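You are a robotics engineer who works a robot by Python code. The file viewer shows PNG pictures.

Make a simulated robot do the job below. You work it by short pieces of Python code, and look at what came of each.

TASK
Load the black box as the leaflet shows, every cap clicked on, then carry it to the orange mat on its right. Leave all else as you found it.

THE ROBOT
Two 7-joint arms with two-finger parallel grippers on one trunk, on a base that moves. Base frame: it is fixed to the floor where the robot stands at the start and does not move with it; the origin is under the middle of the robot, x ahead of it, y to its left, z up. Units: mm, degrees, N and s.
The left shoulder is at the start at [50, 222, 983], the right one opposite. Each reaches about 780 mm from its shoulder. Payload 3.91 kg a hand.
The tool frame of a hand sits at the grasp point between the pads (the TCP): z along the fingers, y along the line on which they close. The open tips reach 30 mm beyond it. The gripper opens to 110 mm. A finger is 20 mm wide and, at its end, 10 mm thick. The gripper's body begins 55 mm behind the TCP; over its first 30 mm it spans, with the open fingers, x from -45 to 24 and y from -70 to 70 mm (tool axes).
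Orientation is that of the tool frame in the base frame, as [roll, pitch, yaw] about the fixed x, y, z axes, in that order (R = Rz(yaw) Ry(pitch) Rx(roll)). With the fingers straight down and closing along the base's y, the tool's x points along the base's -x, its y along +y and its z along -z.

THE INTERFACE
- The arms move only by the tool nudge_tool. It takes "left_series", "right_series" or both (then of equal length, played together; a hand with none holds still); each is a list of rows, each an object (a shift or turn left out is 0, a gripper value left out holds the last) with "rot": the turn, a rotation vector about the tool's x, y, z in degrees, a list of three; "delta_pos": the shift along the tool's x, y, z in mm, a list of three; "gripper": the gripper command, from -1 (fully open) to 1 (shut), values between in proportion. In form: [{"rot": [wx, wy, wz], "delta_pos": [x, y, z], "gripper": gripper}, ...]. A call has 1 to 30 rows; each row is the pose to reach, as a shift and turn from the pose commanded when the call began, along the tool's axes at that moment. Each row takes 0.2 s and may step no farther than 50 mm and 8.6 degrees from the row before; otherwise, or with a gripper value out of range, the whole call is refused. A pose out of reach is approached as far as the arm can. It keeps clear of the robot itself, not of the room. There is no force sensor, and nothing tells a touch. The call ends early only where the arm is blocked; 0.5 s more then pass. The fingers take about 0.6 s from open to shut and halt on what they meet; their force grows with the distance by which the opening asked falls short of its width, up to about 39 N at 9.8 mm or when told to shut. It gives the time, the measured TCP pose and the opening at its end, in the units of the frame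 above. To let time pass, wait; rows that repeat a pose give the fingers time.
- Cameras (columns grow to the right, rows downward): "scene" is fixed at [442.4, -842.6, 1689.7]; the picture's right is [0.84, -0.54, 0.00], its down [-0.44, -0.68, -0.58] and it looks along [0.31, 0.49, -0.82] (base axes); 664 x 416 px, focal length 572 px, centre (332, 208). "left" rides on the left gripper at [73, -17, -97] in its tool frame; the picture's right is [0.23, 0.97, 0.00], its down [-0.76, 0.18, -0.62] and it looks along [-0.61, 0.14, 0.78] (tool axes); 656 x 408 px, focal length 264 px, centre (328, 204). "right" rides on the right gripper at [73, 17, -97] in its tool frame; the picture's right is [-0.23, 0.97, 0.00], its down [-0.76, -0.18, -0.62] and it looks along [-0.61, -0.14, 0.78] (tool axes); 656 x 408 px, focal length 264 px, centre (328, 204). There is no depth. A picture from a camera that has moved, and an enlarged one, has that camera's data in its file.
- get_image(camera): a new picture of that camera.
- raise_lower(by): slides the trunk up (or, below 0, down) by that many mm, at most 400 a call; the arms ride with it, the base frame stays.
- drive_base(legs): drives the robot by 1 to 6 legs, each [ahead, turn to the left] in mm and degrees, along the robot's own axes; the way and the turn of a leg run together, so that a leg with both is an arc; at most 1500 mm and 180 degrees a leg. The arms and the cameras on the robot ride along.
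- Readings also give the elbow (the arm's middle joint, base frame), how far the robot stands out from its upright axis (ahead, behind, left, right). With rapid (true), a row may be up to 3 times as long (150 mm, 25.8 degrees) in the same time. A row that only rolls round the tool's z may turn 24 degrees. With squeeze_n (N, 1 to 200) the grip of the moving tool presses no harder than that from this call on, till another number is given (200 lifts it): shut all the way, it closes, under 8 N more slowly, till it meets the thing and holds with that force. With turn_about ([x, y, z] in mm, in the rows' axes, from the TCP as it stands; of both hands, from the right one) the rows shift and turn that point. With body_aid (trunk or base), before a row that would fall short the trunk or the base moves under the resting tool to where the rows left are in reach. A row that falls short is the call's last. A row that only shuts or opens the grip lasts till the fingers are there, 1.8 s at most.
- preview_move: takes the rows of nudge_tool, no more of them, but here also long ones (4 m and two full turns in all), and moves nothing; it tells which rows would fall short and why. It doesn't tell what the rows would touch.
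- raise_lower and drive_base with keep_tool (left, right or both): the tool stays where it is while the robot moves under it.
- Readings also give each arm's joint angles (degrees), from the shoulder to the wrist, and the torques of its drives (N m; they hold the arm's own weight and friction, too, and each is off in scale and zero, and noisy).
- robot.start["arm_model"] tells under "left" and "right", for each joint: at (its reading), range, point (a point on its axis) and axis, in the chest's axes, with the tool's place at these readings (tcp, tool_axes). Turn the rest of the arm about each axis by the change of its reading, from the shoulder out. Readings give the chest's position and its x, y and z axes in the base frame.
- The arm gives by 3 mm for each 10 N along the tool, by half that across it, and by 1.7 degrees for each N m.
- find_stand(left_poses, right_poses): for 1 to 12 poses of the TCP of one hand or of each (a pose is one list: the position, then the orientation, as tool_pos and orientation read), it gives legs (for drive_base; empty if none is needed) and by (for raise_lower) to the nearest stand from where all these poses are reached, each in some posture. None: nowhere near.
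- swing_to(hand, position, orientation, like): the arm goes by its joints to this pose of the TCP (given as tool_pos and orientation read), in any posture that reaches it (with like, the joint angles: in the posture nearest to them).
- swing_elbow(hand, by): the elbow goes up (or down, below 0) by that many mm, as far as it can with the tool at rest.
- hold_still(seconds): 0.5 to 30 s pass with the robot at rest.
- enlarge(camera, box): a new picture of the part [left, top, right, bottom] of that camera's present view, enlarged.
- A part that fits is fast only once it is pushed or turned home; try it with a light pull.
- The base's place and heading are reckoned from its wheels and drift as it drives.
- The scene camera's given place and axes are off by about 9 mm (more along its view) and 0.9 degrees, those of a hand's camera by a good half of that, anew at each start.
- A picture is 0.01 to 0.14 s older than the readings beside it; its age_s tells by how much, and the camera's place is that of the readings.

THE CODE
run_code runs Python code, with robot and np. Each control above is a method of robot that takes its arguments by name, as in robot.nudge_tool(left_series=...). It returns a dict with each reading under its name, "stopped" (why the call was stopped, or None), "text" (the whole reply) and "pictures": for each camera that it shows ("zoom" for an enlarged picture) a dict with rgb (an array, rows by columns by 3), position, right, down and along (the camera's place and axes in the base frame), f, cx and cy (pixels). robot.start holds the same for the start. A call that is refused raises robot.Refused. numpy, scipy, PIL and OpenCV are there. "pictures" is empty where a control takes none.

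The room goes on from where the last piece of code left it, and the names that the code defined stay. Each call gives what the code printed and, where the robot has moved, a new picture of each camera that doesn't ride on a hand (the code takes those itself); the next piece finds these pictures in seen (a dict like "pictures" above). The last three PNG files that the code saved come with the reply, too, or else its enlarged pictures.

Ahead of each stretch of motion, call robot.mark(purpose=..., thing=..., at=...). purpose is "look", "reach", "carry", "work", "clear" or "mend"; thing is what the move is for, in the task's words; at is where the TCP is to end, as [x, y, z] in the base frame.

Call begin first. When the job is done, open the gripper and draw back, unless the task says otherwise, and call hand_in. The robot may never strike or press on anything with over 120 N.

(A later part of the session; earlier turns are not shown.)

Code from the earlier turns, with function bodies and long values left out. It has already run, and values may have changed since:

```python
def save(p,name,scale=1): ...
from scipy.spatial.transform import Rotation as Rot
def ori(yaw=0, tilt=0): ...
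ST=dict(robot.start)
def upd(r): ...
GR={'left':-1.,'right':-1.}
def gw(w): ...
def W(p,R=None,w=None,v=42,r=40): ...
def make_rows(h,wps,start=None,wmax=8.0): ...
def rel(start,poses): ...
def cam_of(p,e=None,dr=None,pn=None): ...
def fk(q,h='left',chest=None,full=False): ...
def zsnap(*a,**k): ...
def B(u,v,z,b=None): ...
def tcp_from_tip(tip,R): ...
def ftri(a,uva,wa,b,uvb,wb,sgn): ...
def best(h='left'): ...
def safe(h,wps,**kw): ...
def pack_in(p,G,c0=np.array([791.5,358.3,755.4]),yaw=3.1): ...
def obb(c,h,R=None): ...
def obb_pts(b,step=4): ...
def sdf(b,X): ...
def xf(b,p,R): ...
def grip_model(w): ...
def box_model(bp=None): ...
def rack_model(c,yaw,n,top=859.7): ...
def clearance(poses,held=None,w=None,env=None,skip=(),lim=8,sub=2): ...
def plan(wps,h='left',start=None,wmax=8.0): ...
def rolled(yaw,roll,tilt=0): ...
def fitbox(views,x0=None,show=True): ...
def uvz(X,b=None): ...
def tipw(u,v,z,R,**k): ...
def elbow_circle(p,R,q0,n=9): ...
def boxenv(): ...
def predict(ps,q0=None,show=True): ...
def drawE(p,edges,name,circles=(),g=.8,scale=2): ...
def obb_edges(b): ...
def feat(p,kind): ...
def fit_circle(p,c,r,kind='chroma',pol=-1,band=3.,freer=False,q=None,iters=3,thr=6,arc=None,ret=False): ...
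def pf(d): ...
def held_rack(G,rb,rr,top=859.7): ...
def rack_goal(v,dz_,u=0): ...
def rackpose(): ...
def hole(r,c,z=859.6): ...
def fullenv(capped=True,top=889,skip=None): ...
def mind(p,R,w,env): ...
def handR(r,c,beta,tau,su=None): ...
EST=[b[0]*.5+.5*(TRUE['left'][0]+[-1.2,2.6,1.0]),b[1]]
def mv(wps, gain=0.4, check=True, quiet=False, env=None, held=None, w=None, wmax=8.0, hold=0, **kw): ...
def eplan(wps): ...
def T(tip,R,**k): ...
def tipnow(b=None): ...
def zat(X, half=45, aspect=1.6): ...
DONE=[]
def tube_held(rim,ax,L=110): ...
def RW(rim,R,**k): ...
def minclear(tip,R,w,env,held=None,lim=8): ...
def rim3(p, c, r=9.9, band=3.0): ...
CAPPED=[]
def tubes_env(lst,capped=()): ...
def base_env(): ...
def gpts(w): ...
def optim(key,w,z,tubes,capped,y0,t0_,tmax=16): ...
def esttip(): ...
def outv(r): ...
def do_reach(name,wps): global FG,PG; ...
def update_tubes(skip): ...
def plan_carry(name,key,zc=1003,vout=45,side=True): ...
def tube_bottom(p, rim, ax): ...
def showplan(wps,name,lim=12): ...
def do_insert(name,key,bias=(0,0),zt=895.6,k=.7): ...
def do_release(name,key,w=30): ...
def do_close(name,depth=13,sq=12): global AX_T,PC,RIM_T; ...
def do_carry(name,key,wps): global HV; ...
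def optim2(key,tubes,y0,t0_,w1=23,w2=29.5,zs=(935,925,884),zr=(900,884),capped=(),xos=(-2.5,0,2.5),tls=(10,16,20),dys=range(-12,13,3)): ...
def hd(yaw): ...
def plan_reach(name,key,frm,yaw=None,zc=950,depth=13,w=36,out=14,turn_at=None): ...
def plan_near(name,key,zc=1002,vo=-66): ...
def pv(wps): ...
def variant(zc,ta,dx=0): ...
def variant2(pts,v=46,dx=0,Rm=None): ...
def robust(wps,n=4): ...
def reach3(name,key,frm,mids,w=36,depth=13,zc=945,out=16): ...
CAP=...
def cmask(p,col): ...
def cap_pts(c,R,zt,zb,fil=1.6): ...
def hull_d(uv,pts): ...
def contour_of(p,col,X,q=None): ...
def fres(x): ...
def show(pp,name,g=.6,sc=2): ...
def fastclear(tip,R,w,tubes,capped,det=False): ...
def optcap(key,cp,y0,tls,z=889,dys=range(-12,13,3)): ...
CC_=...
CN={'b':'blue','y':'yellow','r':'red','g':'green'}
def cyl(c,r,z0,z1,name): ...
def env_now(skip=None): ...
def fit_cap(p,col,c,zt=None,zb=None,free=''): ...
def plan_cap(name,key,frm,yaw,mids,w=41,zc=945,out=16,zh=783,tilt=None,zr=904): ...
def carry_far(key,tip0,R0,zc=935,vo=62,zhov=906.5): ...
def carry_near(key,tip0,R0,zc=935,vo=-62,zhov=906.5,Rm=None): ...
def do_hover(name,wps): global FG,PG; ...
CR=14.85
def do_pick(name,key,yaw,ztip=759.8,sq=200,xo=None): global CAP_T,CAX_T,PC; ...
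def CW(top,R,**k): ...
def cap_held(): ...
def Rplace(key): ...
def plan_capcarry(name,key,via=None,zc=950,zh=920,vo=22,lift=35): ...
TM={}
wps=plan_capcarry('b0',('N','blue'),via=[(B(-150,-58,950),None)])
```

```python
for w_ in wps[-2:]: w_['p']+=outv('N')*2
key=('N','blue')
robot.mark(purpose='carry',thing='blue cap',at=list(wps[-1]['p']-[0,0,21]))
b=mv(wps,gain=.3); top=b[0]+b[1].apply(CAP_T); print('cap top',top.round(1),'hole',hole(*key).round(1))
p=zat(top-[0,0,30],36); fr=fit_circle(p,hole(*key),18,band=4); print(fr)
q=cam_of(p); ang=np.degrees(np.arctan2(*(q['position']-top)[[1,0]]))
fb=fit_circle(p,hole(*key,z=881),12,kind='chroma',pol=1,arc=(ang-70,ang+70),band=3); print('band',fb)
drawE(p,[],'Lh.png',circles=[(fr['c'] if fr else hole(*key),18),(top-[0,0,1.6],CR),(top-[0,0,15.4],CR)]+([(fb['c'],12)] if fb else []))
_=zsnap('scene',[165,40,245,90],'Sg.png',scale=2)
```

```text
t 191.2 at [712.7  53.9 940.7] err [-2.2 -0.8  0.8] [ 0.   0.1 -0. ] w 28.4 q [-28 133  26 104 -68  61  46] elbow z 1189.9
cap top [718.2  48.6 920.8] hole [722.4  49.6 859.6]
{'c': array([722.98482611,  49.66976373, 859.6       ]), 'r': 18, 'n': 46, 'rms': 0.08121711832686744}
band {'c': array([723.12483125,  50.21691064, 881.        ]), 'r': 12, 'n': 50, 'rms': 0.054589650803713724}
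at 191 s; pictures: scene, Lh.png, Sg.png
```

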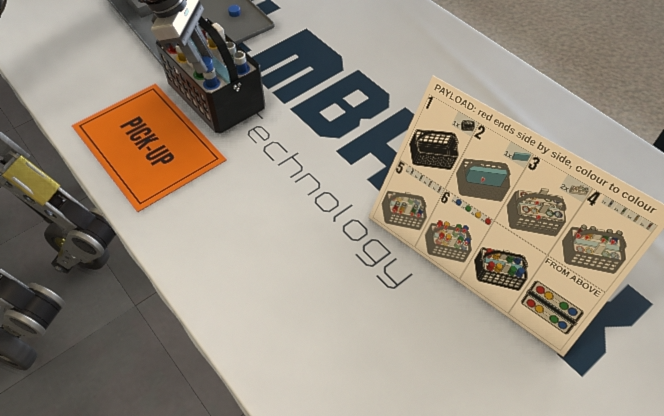

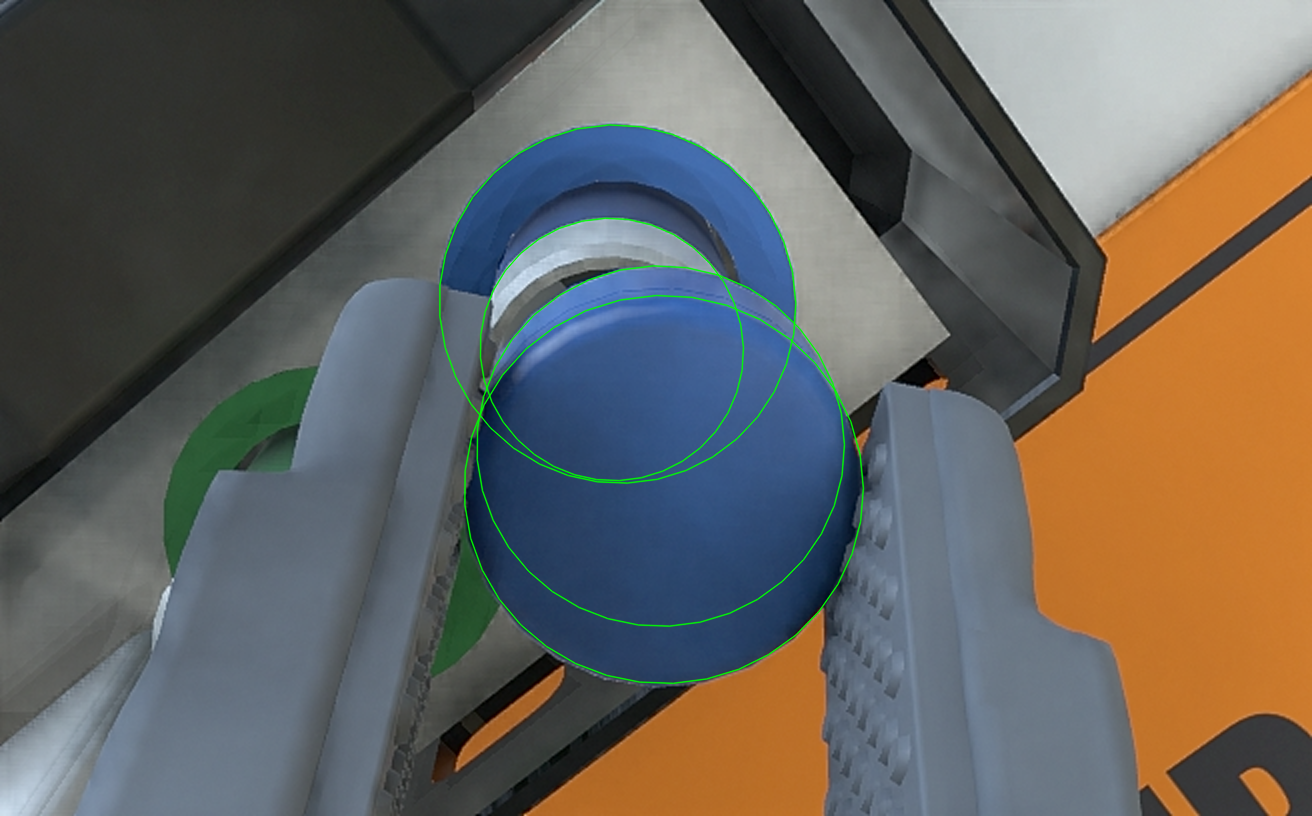

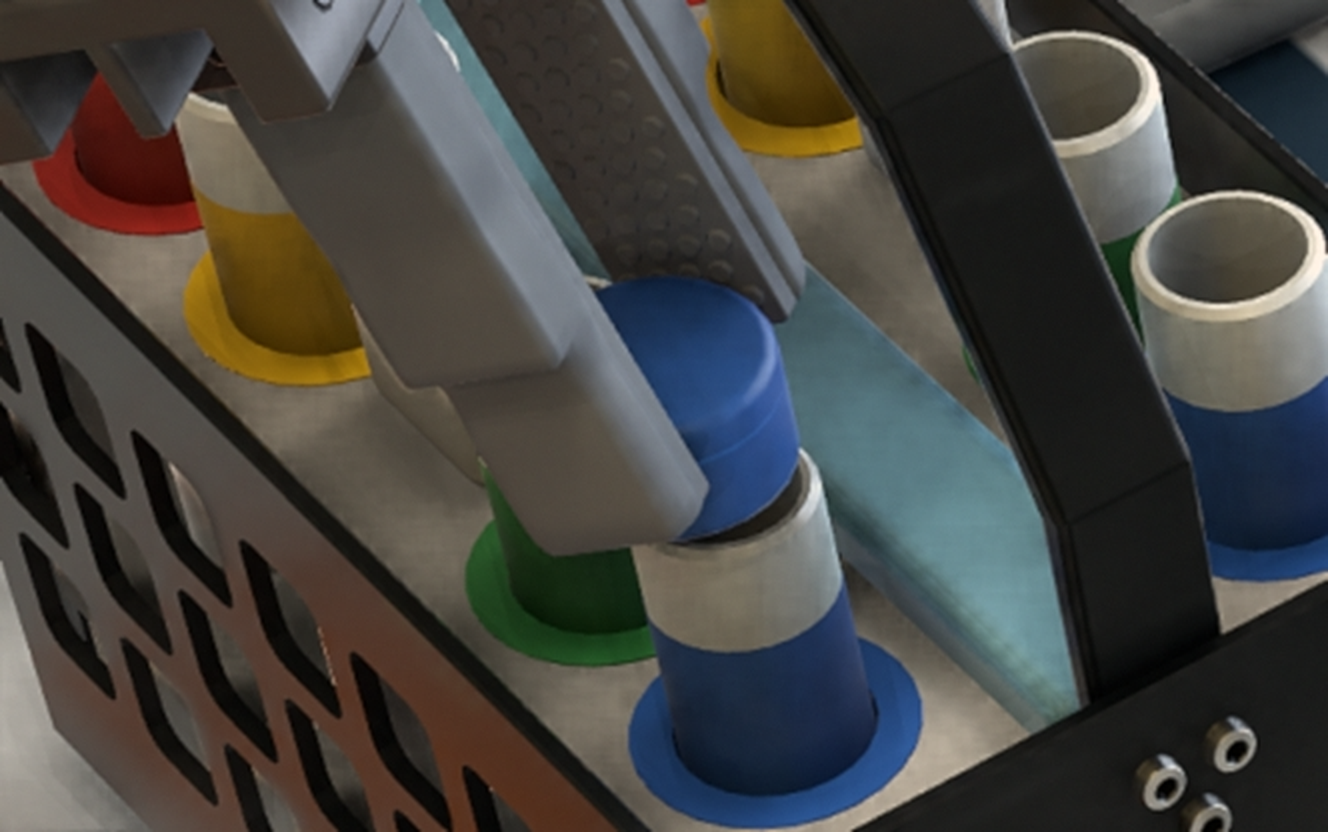

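```python
def see_tube(key,name='Lh.png',sc=2):
    b=best(); top=b[0]+b[1].apply(CAP_T); H=TM.get(key,hole(*key))
    p=zat(np.r_[H[:2],888],34); q=cam_of(p); ang=np.degrees(np.arctan2(*(q['position']-top)[[1,0]]))
    fr=fit_circle(p,np.r_[H[:2],859.6],18,band=3.5); c=fr['c'] if fr and fr['n']>20 else H
    fb=fit_circle(p,np.r_[c[:2],881.5],12.05,kind='chroma',pol=1,arc=(ang-70,ang+70),band=2.5)
    print('cap top',top.round(1),'ring',fr and (fr['c'].round(1),fr['n']),'band',fb and (fb['c'].round(1),fb['n']),'EST top',(EST[0]+EST[1].apply(CAP_T)).round(1))
    drawE(p,[],name,circles=[(np.r_[c[:2],859.6],18),(top-[0,0,1.6],CR),(top-[0,0,15.4],CR)]+([(fb['c'],12.05)] if fb else []),scale=sc)
    return top,fr,fb
tE=EST[0]+EST[1].apply(CAP_T); d=np.array([723.1,50.2])-top[:2]
robot.mark(purpose='carry',thing='blue cap',at=list(EST[0]+[*d,-21]))
b=mv([CW([*(tE[:2]+d*.9),tE[2]-4.5],EST[1],v=8)],gain=.3)
top,fr,fb=see_tube(key)
_=zsnap('scene',[165,40,245,90],'Sg.png',scale=2)
```

```text
t 191.9 at [715.7  56.1 935.7] err [-3.   0.2  0.1] [ 0.   0.1 -0.1] w 28.4 q [-28 132  26 104 -69  60  45] elbow z 1187.3
cap top [721.2  50.8 915.8] ring (array([723.3,  49.4, 859.6]), 48) band (array([723.4,  50. , 881.5]), 52) EST top [723.3  50.7 915.8]
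at 192 s; pictures: scene, Lh.png, Sg.png
```

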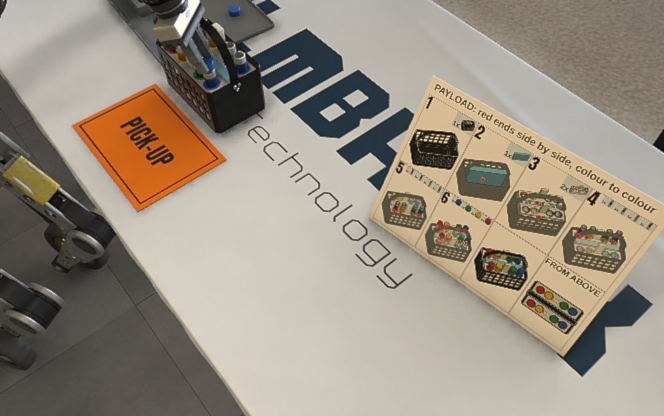

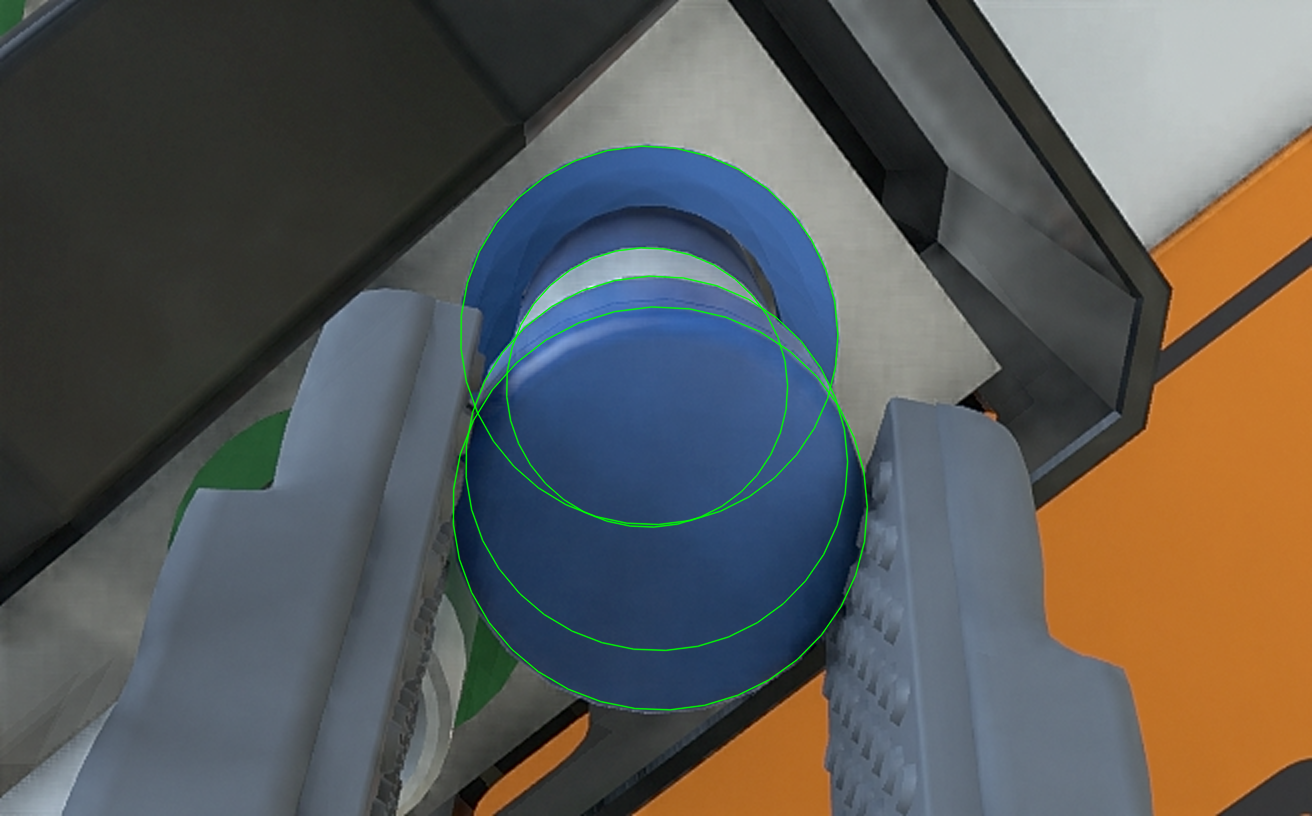

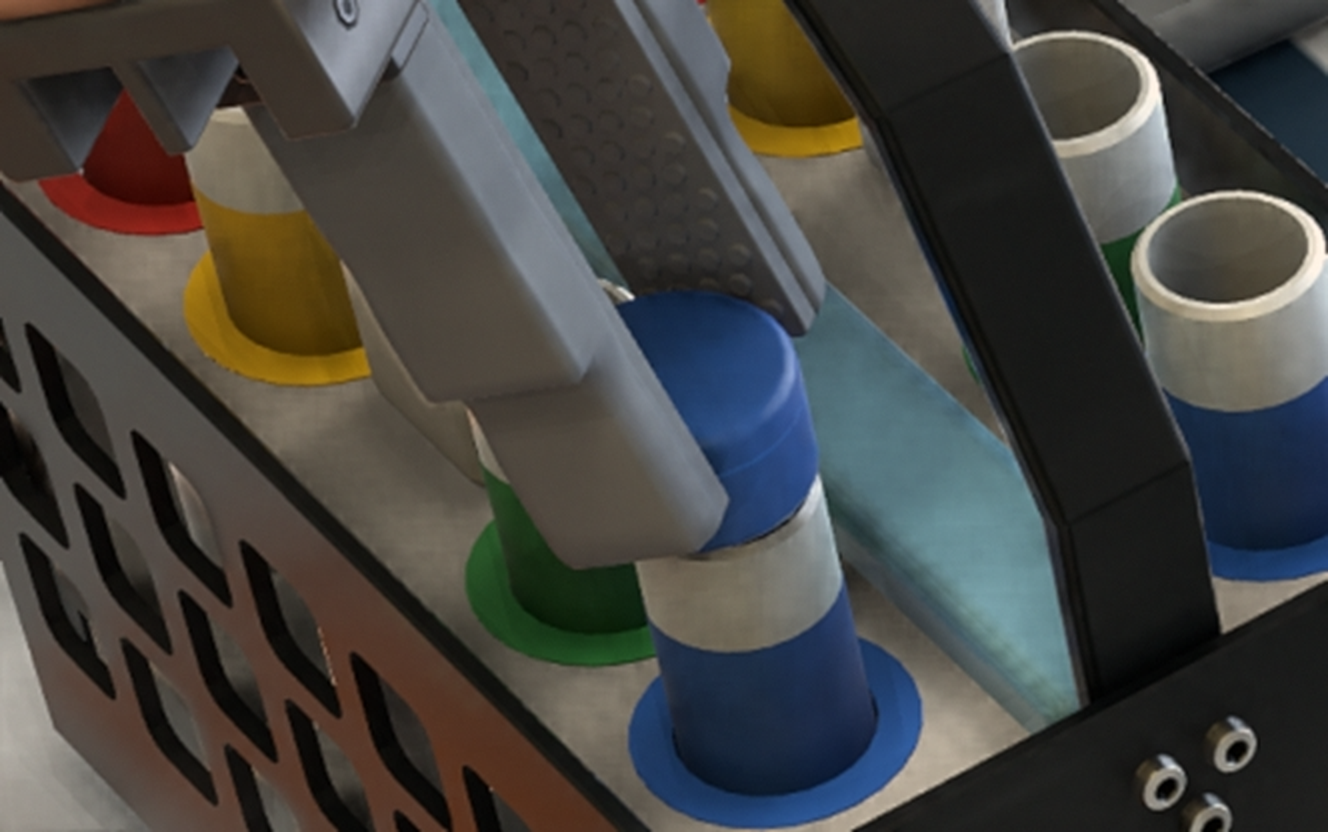

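```python
def rows_rel(ds,**kw):
    # rows given as base-frame shifts from the commanded pose
    rows=[dict(delta_pos=list(map(float,EST[1].inv().apply(d)))) for d in ds]
    r=upd(robot.nudge_tool(left_series=rows,**kw)); 
    if r['stopped']: print('STOPPED',r['text'])
    EST[0]=EST[0]+np.array(ds[-1]); b=best(); top=b[0]+b[1].apply(CAP_T)
    print('t',r['time'],'top',top.round(1),'EST top',(EST[0]+EST[1].apply(CAP_T)).round(1),'w',r['left_width'],'tq',r['left_joint torques'],'rot',np.degrees((b[1]*EST[1].inv()).as_rotvec()).round(1))
    return r
print(ST['left_joint torques'])
robot.mark(purpose='carry',thing='blue cap',at=list(EST[0]+[2.4,-.7,-11]))
r=rows_rel([[2.4,-.7,-1.5],[2.4,-.7,-5],[2.4,-.7,-11]])
top,fr,fb=see_tube(key)
_=zsnap('scene',[165,40,245,90],'Sg.png',scale=2)
```

```text
[9.61, 6.12, 5.1, -2.67, -0.32, -0.28, 0.08]
t 192.9 top [725.2  50.2 904. ] EST top [725.7  50.  904.8] w 28.4 tq [10.48, 5.5, 4.75, -2.83, -0.34, -0.36, 0.13] rot [0.1 0.  0. ]
cap top [725.2  50.2 904. ] ring (array([723.3,  49.8, 859.6]), 48) band (array([724.8,  52.7, 881.5]), 38) EST top [725.7  50.  904.8]
at 193 s; pictures: scene, Lh.png, Sg.png
```

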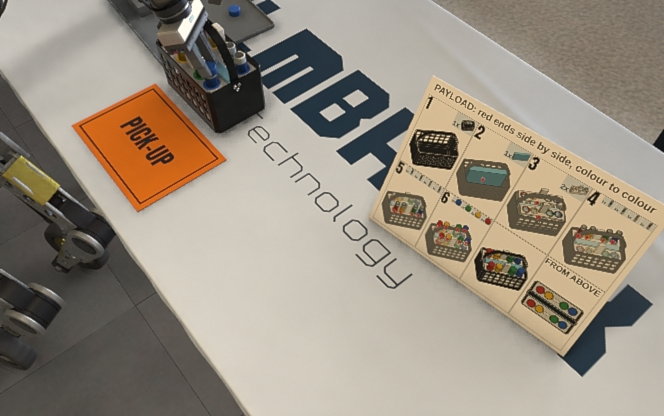

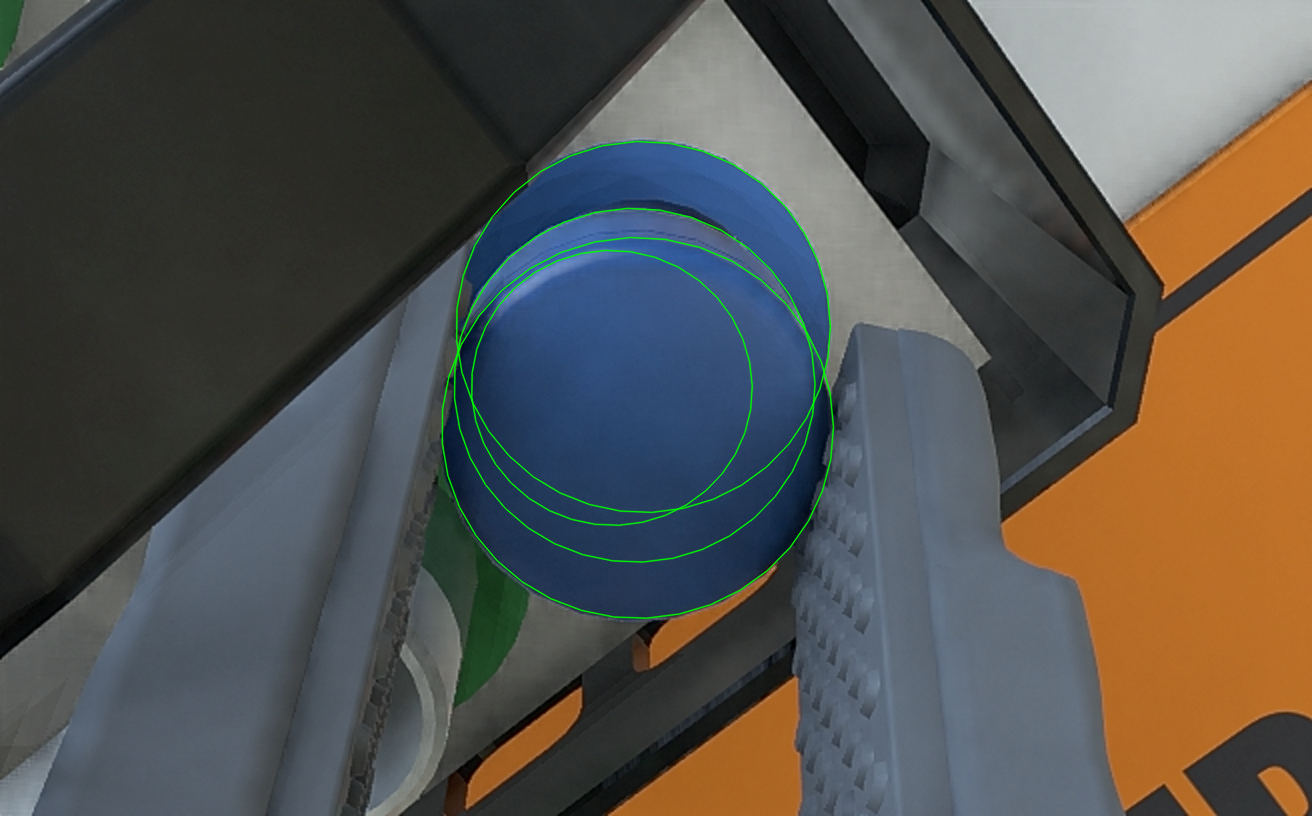

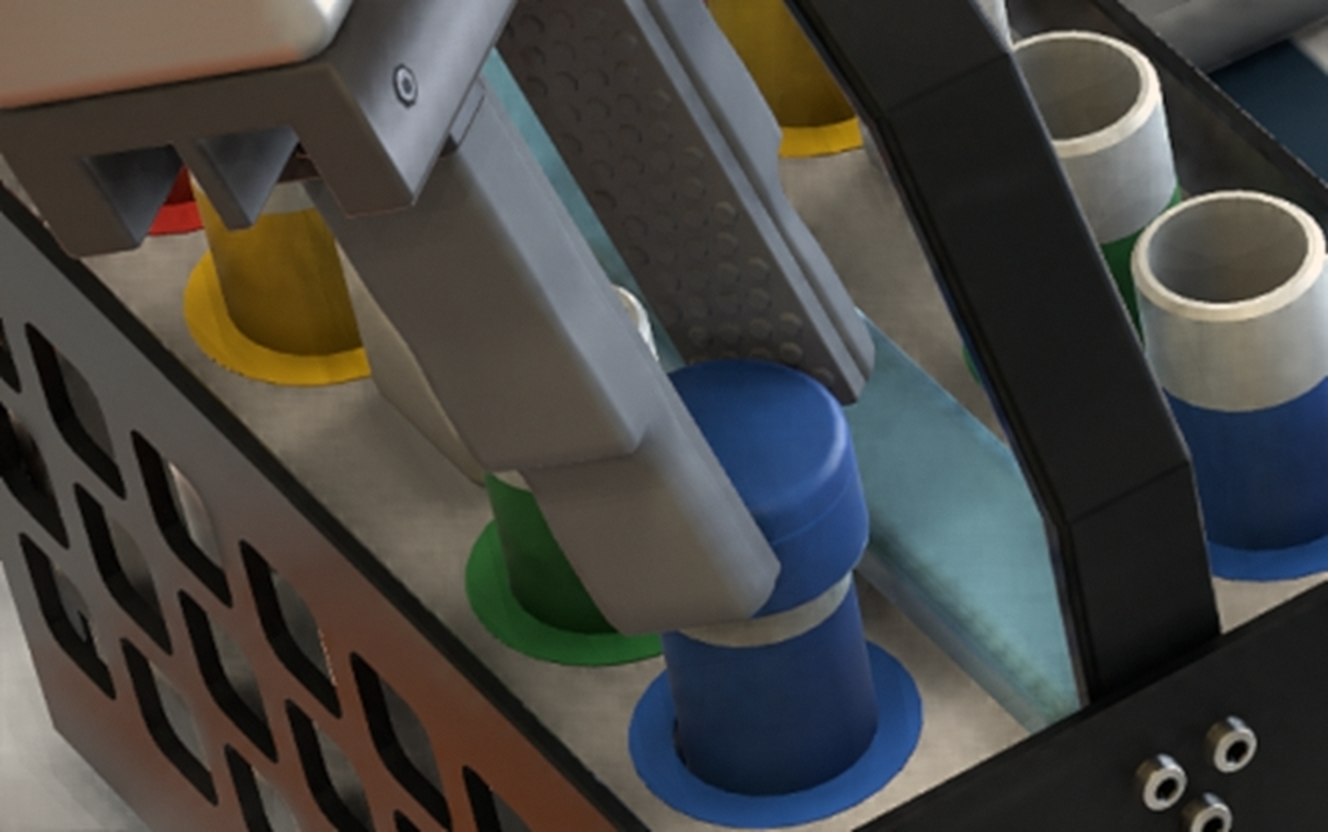

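```python
robot.mark(purpose='work',thing='blue cap',at=list(EST[0]+[-1.2,0,-9]))
r=rows_rel([[-1.0,0,-4],[-1.2,0,-9]])
top,fr,fb=see_tube(key)
_=zsnap('scene',[165,40,245,90],'Sg.png',scale=2)
```

```text
t 193.6 top [724.5  49.7 902. ] EST top [724.5  50.  895.8] w 28.4 tq [5.74, 5.35, 1.94, -0.76, -0.17, -0.12, 0.14] rot [-0.4 -0.2 -0.1]
cap top [724.5  49.7 902. ] ring (array([722.9,  49.4, 859.6]), 45) band (array([724.3,  51.9, 881.5]), 36) EST top [724.5  50.  895.8]
at 194 s; pictures: scene, Lh.png, Sg.png
```

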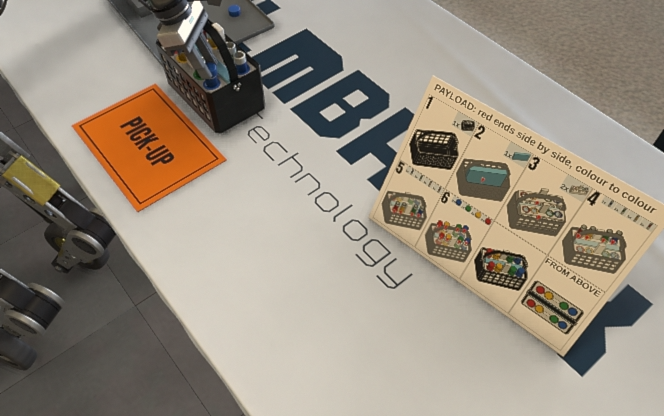

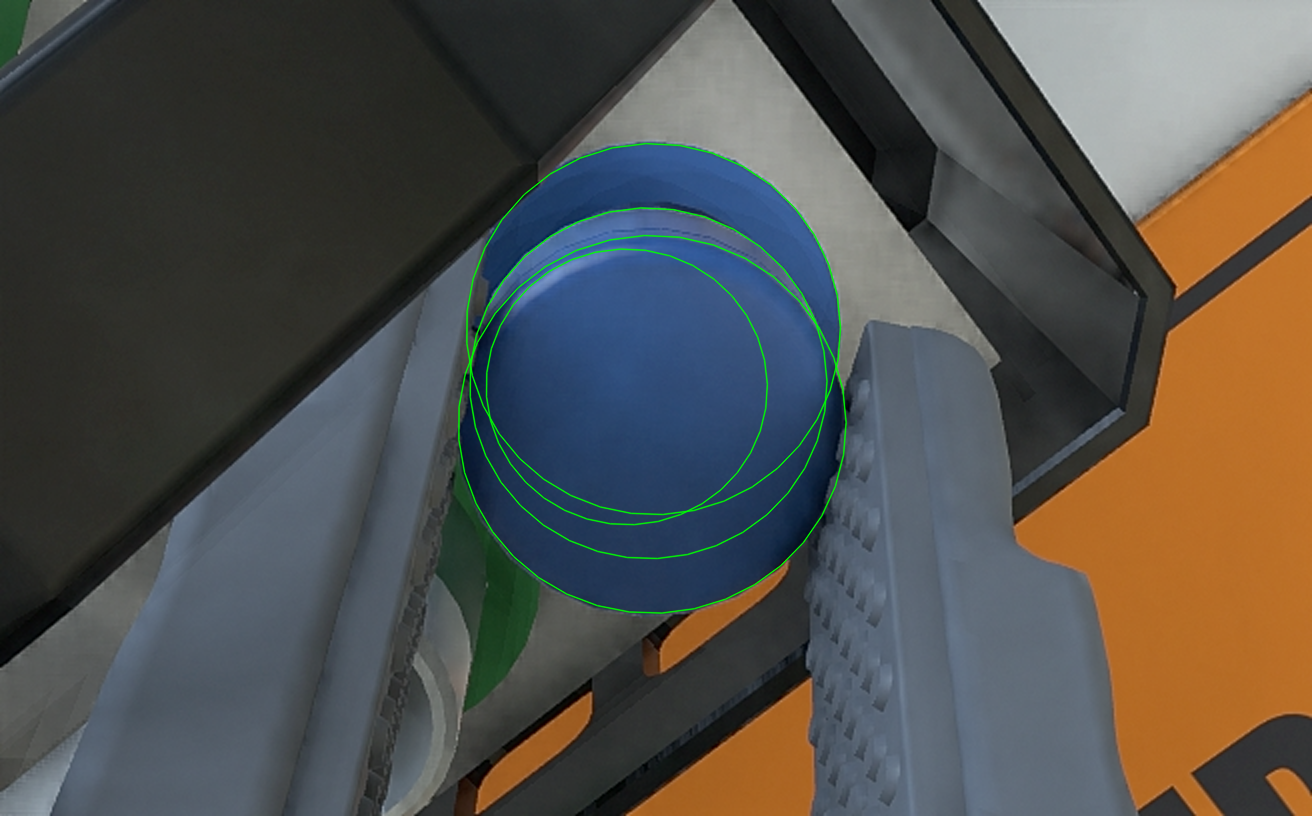

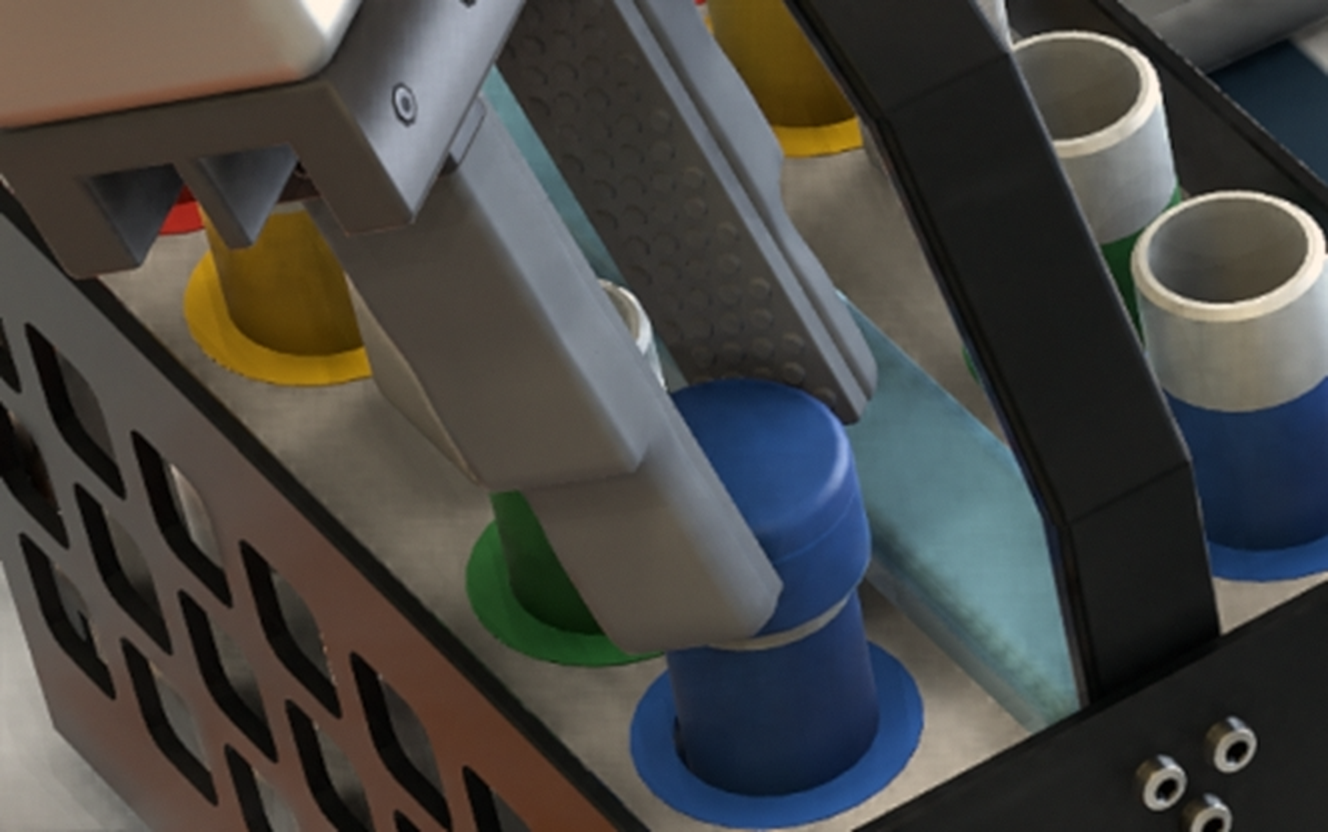

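```python
SA=zsnap('scene',[195,62,235,87])
r=rows_rel([[-.3,0,-6]])
SB=zsnap('scene',[195,62,235,87])
top,fr,fb=see_tube(key,sc=1)
save(dict(SA,rgb=np.concatenate([SA['rgb'],SB['rgb']],1)),'Sg.png',1)
```

```text
t 194.1 top [724.8  48.3 901.4] EST top [724.2  50.  889.8] w 28.4 tq [1.58, 3.79, -0.58, 0.9, 0.33, 0.27, 0.1] rot [-0.7 -0.6 -0.1]
cap top [724.8  48.3 901.4] ring (array([723.5,  49. , 859.6]), 41) band (array([725. ,  50.2, 881.5]), 37) EST top [724.2  50.  889.8]
at 194 s; pictures: scene, Lh.png, Sg.png
```

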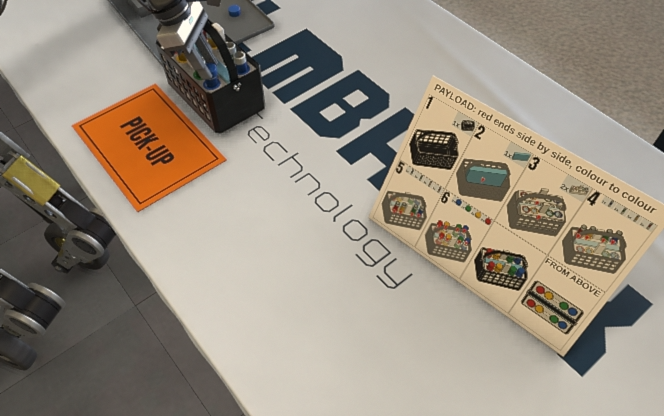

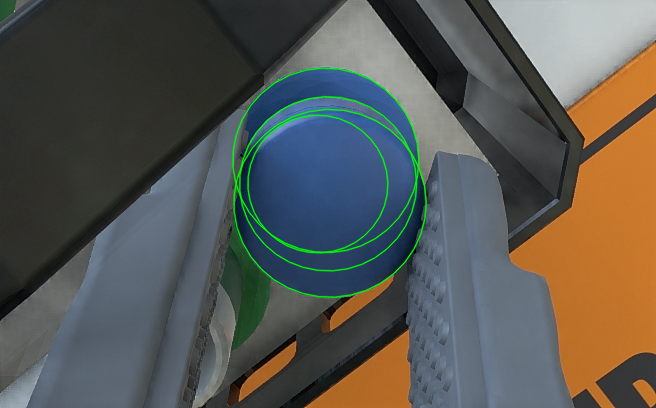

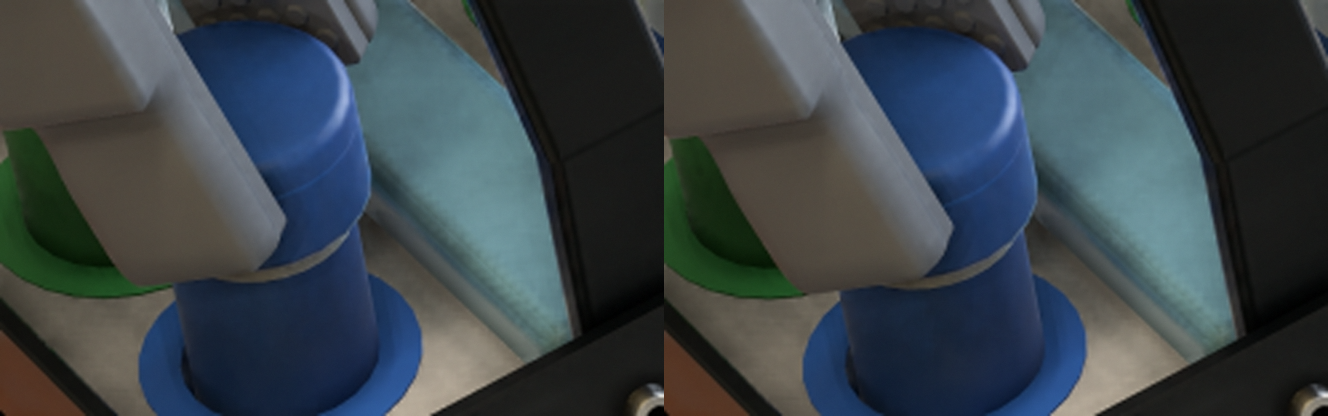

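```python
robot.mark(purpose='work',thing='blue cap',at=list(EST[0]+[-.7,0,17]))
r=rows_rel([[-.5,0,9],[-.7,0,17]])
SC=zsnap('scene',[195,62,235,87])
save(dict(SA,rgb=np.concatenate([SB['rgb'],SC['rgb']],1)),'Sg.png',1)
```

```text
t 194.9 top [723.6  50.9 906.4] EST top [723.5  50.  906.8] w 28.4 tq [9.16, 6.18, 5.01, -3.3, -0.15, 0.05, -0.02] rot [-0.1 -0.1 -0. ]
at 195 s; pictures: scene, Sg.png
```

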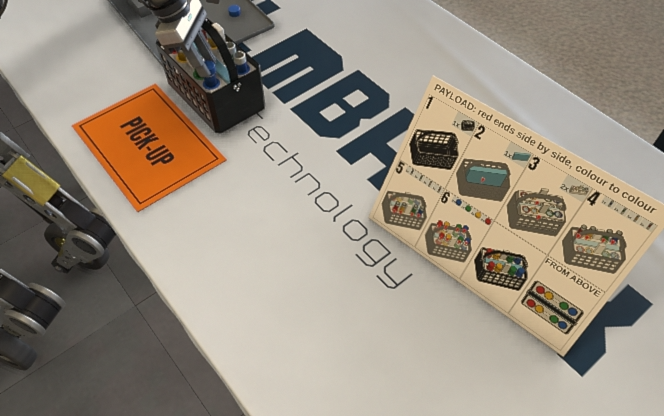

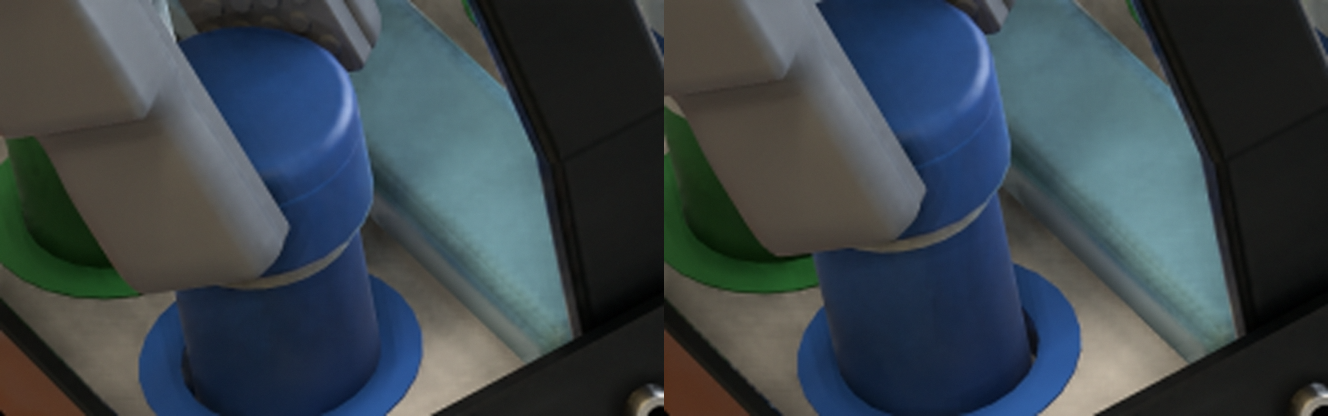

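```python
LA=zsnap('scene',[486,253,526,278]); save(LA,'La.png',2)
LB=zsnap('scene',[432,218,482,250]); save(LB,'Lb.png',2)
```

```text
at 195 s; pictures: La.png, Lb.png
```

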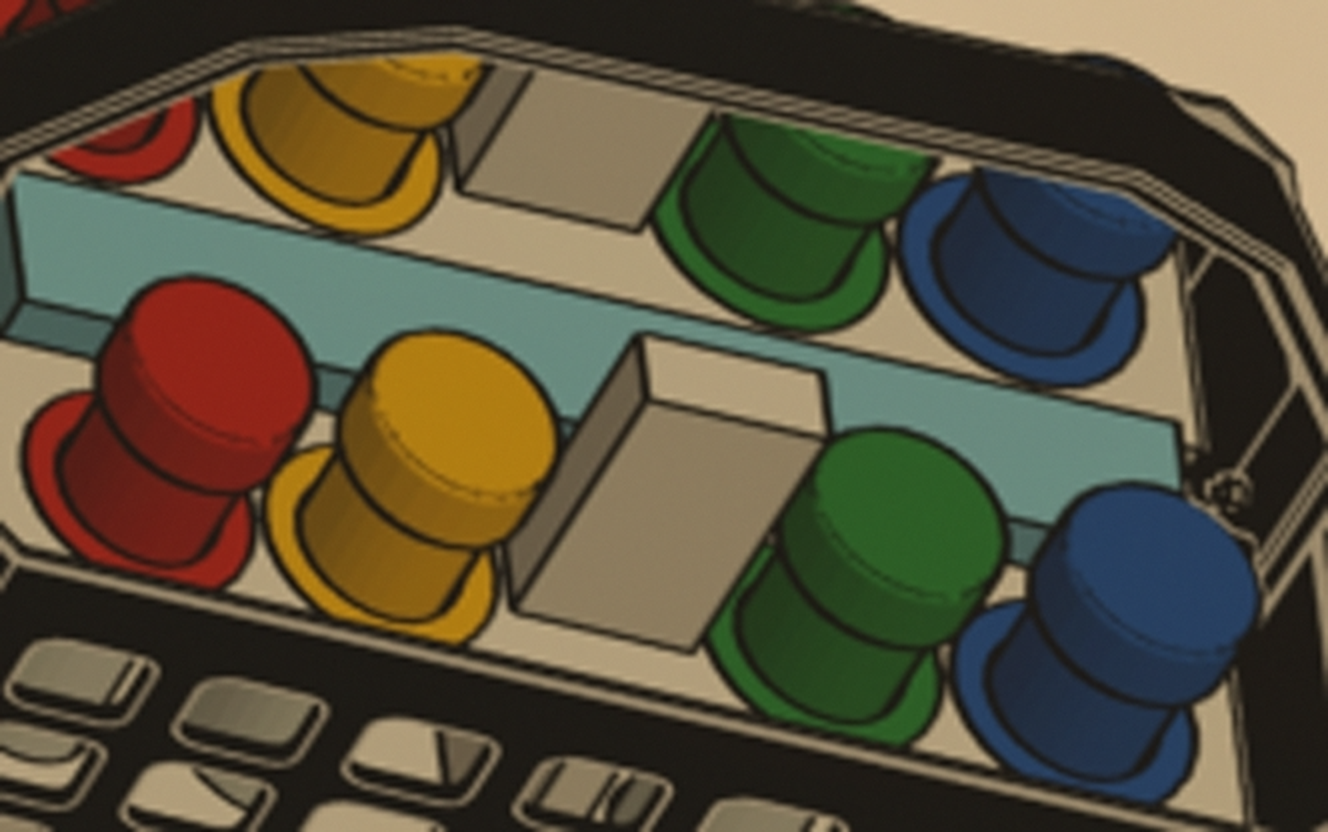

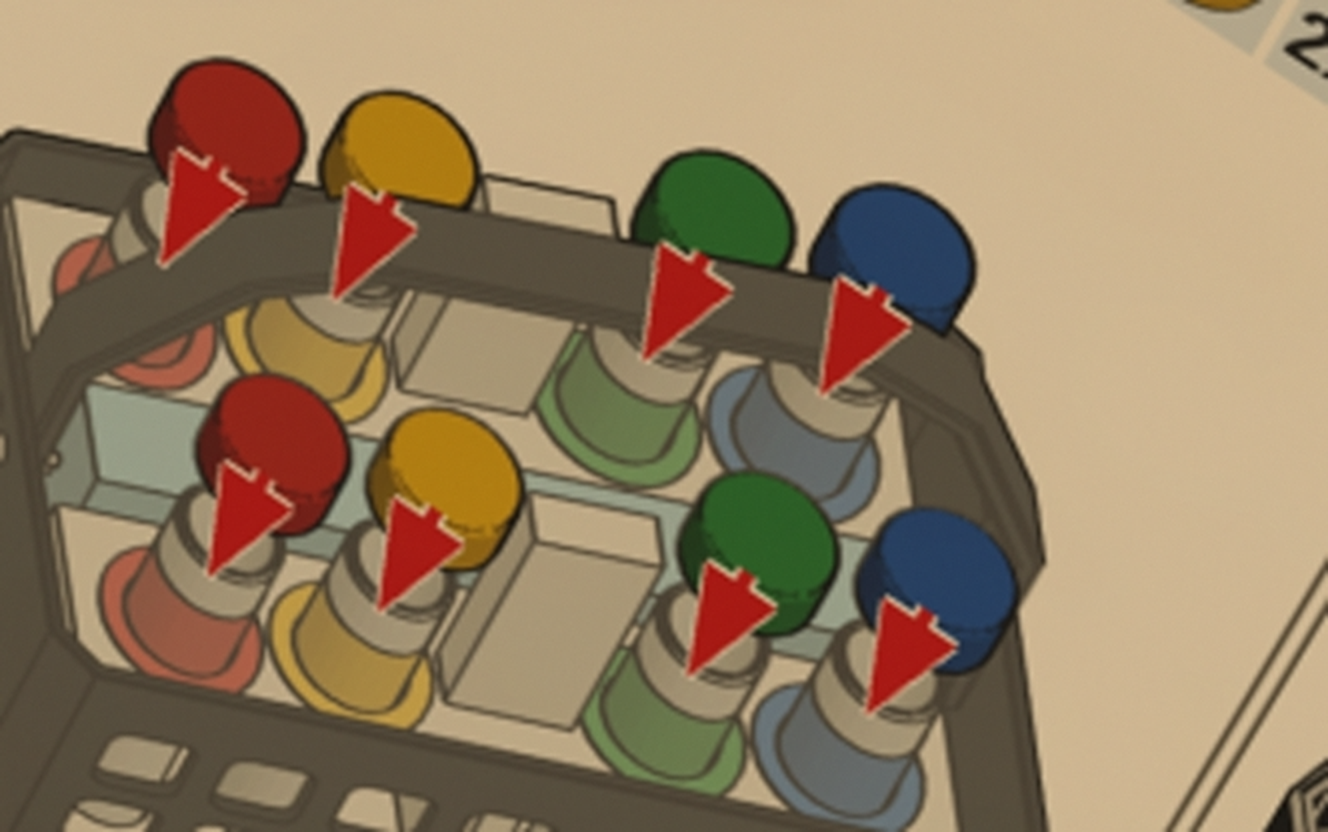

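```python
b=best(); t=tipnow(b)-[0,0,5]; print(t,fastclear(t,b[1],34.5,[('N','green')],[],True))
def set_release(name,key,dz,dxy=(0,0),w=35):
    robot.mark(purpose='clear',thing=CN[name[0]]+' cap',at=list(EST[0]+[*dxy,dz]))
    dl=list(map(float,EST[1].inv().apply([*dxy,dz])))
    r=upd(robot.nudge_tool(left_series=[dict(delta_pos=dl),dict(delta_pos=dl,gripper=gw(w))])); GR['left']=gw(w); EST[0]=EST[0]+[*dxy,dz]
    b=best(); print('t',r['time'],'w',r['left_width'],r['stopped'],'tip',tipnow(b).round(1),'EST tip',esttip().round(1))
    CAPPED.append(key); CAP.pop(name)
set_release('b0',key,-5.2,(-.3,-.3),w=34.5)
SD=zsnap('scene',[185,52,245,90]); save(SD,'Sg.png',1)
p=zat(hole(*key,z=890),40); save(p,'Li.png',1)
```

```text
[724.72626039  49.75404977 892.68123968] [('handle3', 4.6), (('N', 'green'), 6.8), ('handle4', 10.1), ('side-1', 15.4)]
t 195.5 w 34.2 None tip [724.3  49.1 891.9] EST tip [724.3  48.6 892.9]
at 196 s; pictures: scene, Sg.png, Li.png
```

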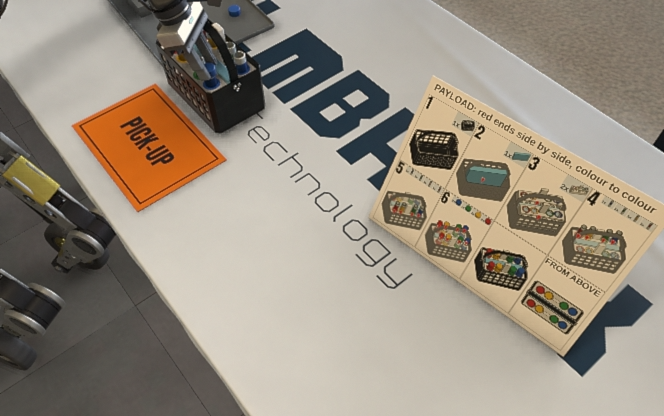

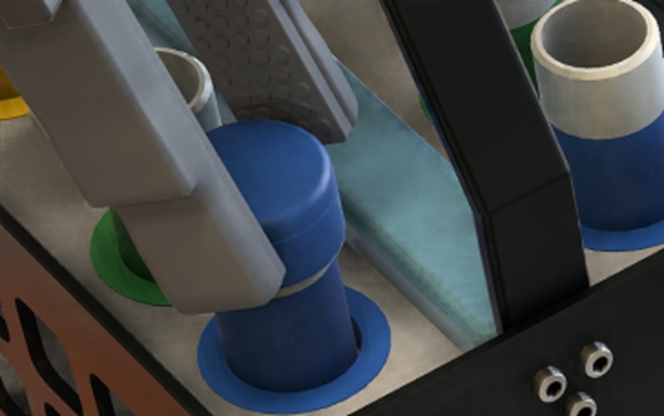

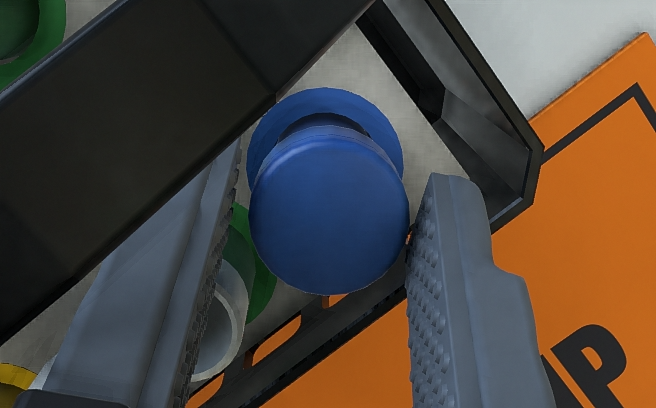

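```python
def env_now(skip=None):
    e=base_env()
    for k in DONE:
        if k==skip: continue
        e.update(cyl(hole(*k),12,860,896.5,'tube'+k[0]+k[1]))
        if k in CAPPED: e.update(cyl(hole(*k),14.9,886,901.7,'cap'+k[0]+k[1]))
    for k,c in CAP.items():
        if k!=skip: e.update(cyl(c,15,754.3,769.7,'c'+k))
    Rz=Rot.from_euler('z',2.9,degrees=True)
    e['stand']=obb([776.3,581.0,769],[61.8,94.5,14.7],Rz); e['tray']=obb([825,480,752],[150,220,2.3],Rz)
    e['rimN']=obb([825,687.9+2.5,758],[150,3.3,5.6],Rot.from_euler('z',3.5,degrees=True)); e['rimW']=obb([683.5,450,758],[4,240,5.6],Rz); e['rimE']=obb([970.5,540,758],[4,160,5.6],Rz)
    e['rimE2']=obb([982,330,758],[4,60,5.6],Rz)
    return e
def trip(w_,name,key,yaw,tilt=None):
    tip0=np.r_[CAP[name],759.8]; Rg=ori(yaw,CC_[key][1] if tilt is None else tilt); w2=w_+[T(tip0,Rg,v=20,r=0)]+(carry_far if key[0]=='F' else carry_near)(key,tip0,Rg)
    ps=eplan(w2); tr=predict(ps,show=False); print(yaw,len(ps),'max err',round(max(e for q,e in tr),1)); print('   ',*[q[[0,1,3,5]].round().astype(int) for q,e in tr[2::2]])
    print('    elbow z',*[int(fk(q,full=True)[2][3][2]) for q,e in tr[2::2]])
for yaw in (75,95):
    wps=plan_cap('b1',('F','blue'),('N','blue'),yaw,[(B(62,-46,985),None),(B(10,35,985),ori(125,-17))],zc=950,zr=908,w=40); trip(wps,'b1',('F','blue'),yaw)
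```

```text
15 rows; near: [((3.1, 0), ('fin-', 'handle3')), ((5.1, 1), ('fin-', 'handle4')), ((8.6, 2), ('tip-', 'handle4')), ((8.6, 5), ('tip+', 'handle3'))]
   own: end q [-40. 100.  16.  45. -50.  79. -95.] max err 0.0 min elbow z 1019.0 max j6 94
(['ok', 'ok', 'ok', 'ok'], 'min j2', 90, 'max j6', 94, 'end', array([-40., 100.,  16.,  45., -50.,  79., -95.]))
at the grasp: []
75 28 max err 0.0
    [-22 133 100  70] [-19 122  92  78] [-12 107  89  83] [-5 93 80 91] [-6 92 63 92] [-33 100  46  83] [-45 101  44  77] [-32 100  49  82] [-22 102  63  85] [-26 112  69  85] [-33 123  68  85] [-44 133  61  82] [-46 133  65  77]
    elbow z 1201 1162 1099 1035 1024 1049 1041 1048 1069 1108 1142 1150 1147
15 rows; near: [((3.1, 0), ('fin-', 'handle3')), ((5.1, 1), ('fin-', 'handle4')), ((8.6, 2), ('tip-', 'handle4')), ((8.7, 5), ('tip+', 'handle3'))]
   own: end q [  4.  77.  18.  56. -99.  94. -66.] max err 0.0 min elbow z 952.0 max j6 101
(['ok', 'ok', 'ok', 'ok'], 'min j2', 77, 'max j6', 101, 'end', array([  4.,  77.,  18.,  56., -99.,  94., -66.]))
at the grasp: []
95 28 max err 0.0
    [-22 133 100  70] [-19 122  92  78] [-11 107  90  82] [ 1 90 84 93] [  4  79  70 101] [ 5 78 57 96] [ 3 75 55 93] [ 5 78 59 96] [ 28  80  68 102] [ 56  70  71 115] [ 82  64  68 115] [ 85  53  61 113] [ 81  53  65 110]
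    elbow z 1201 1162 1101 1018 964 960 944 957 974 967 1005 1009 995
at 196 s; pictures: scene
```

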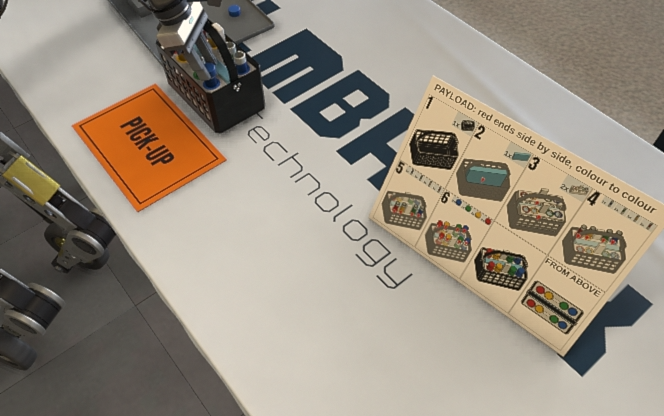

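```python
for yaw,ym in ((62,105),(68,105),(68,120)):
    wps=plan_cap('b1',('F','blue'),('N','blue'),yaw,[(B(66,-48,990),None),(B(25,40,990),ori(ym,-17))],zc=950,zr=908,w=40,out=17); trip(wps,'b1',('F','blue'),yaw)
```

```text
17 rows; near: [((3.2, 0), ('fin-', 'handle3')), ((5.2, 0), ('fin-', 'handle4'))]
   own: end q [ -57.  104.   28.   37.  -46.   84. -111.] max err 0.0 min elbow z 1041.0 max j6 91
(['ok', 'ok', 'ok', 'ok'], 'min j2', 98, 'max j6', 91, 'end', array([ -57.,  104.,   28.,   37.,  -46.,   84., -111.]))
at the grasp: []
62 30 max err 0.0
    [-23 134 100  70] [-23 127  93  75] [-25 121  85  80] [-23 109  81  85] [-21 100  73  90] [-27  98  58  91] [-49 103  39  87] [-61 104  36  83] [-49 103  42  85] [-32 102  60  88] [-31 109  68  89] [-36 120  68  87] [-46 131  61  84] [-48 131  65  79]
    elbow z 1203 1179 1152 1104 1061 1049 1049 1036 1047 1063 1095 1130 1141 1138
17 rows; near: [((3.2, 0), ('fin-', 'handle3')), ((5.2, 0), ('fin-', 'handle4'))]
   own: end q [ -51.  102.   25.   41.  -49.   82. -104.] max err 0.0 min elbow z 1042.0 max j6 91
(['ok', 'ok', 'ok', 'ok'], 'min j2', 96, 'max j6', 91, 'end', array([ -51.,  102.,   25.,   41.,  -49.,   82., -104.]))
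at the grasp: []
68 30 max err 0.0
    [-23 134 100  70] [-23 127  93  75] [-25 121  85  80] [-22 109  82  85] [-19  99  75  90] [-24  96  60  91] [-43 101  43  86] [-55 102  40  80] [-43 101  45  84] [-29 101  61  88] [-30 109  68  88] [-36 120  68  87] [-46 131  61  84] [-47 131  65  79]
    elbow z 1203 1179 1152 1104 1058 1042 1047 1038 1045 1060 1095 1131 1142 1138
16 rows; near: [((3.1, 0), ('fin-', 'handle3')), ((5.2, 1), ('fin-', 'handle4'))]
   own: end q [ -50.  102.   23.   41.  -47.   82. -104.] max err 0.0 min elbow z 1040.0 max j6 91
(['ok', 'ok', 'ok', 'ok'], 'min j2', 95, 'max j6', 91, 'end', array([ -50.,  102.,   23.,   41.,  -47.,   82., -104.]))
at the grasp: []
68 29 max err 0.0
    [-23 134 100  70] [-22 125  90  77] [-19 112  86  81] [-15 100  79  87] [-16  95  66  91] [-37 101  45  87] [-50 102  41  82] [-51 102  40  81] [-30 101  57  86] [-27 106  66  87] [-31 116  69  87] [-40 127  65  84] [-47 133  63  80] [-47 132  66  77]
    elbow z 1203 1171 1119 1064 1039 1053 1043 1042 1056 1084 1122 1144 1144 1140
at 196 s; pictures: scene
```

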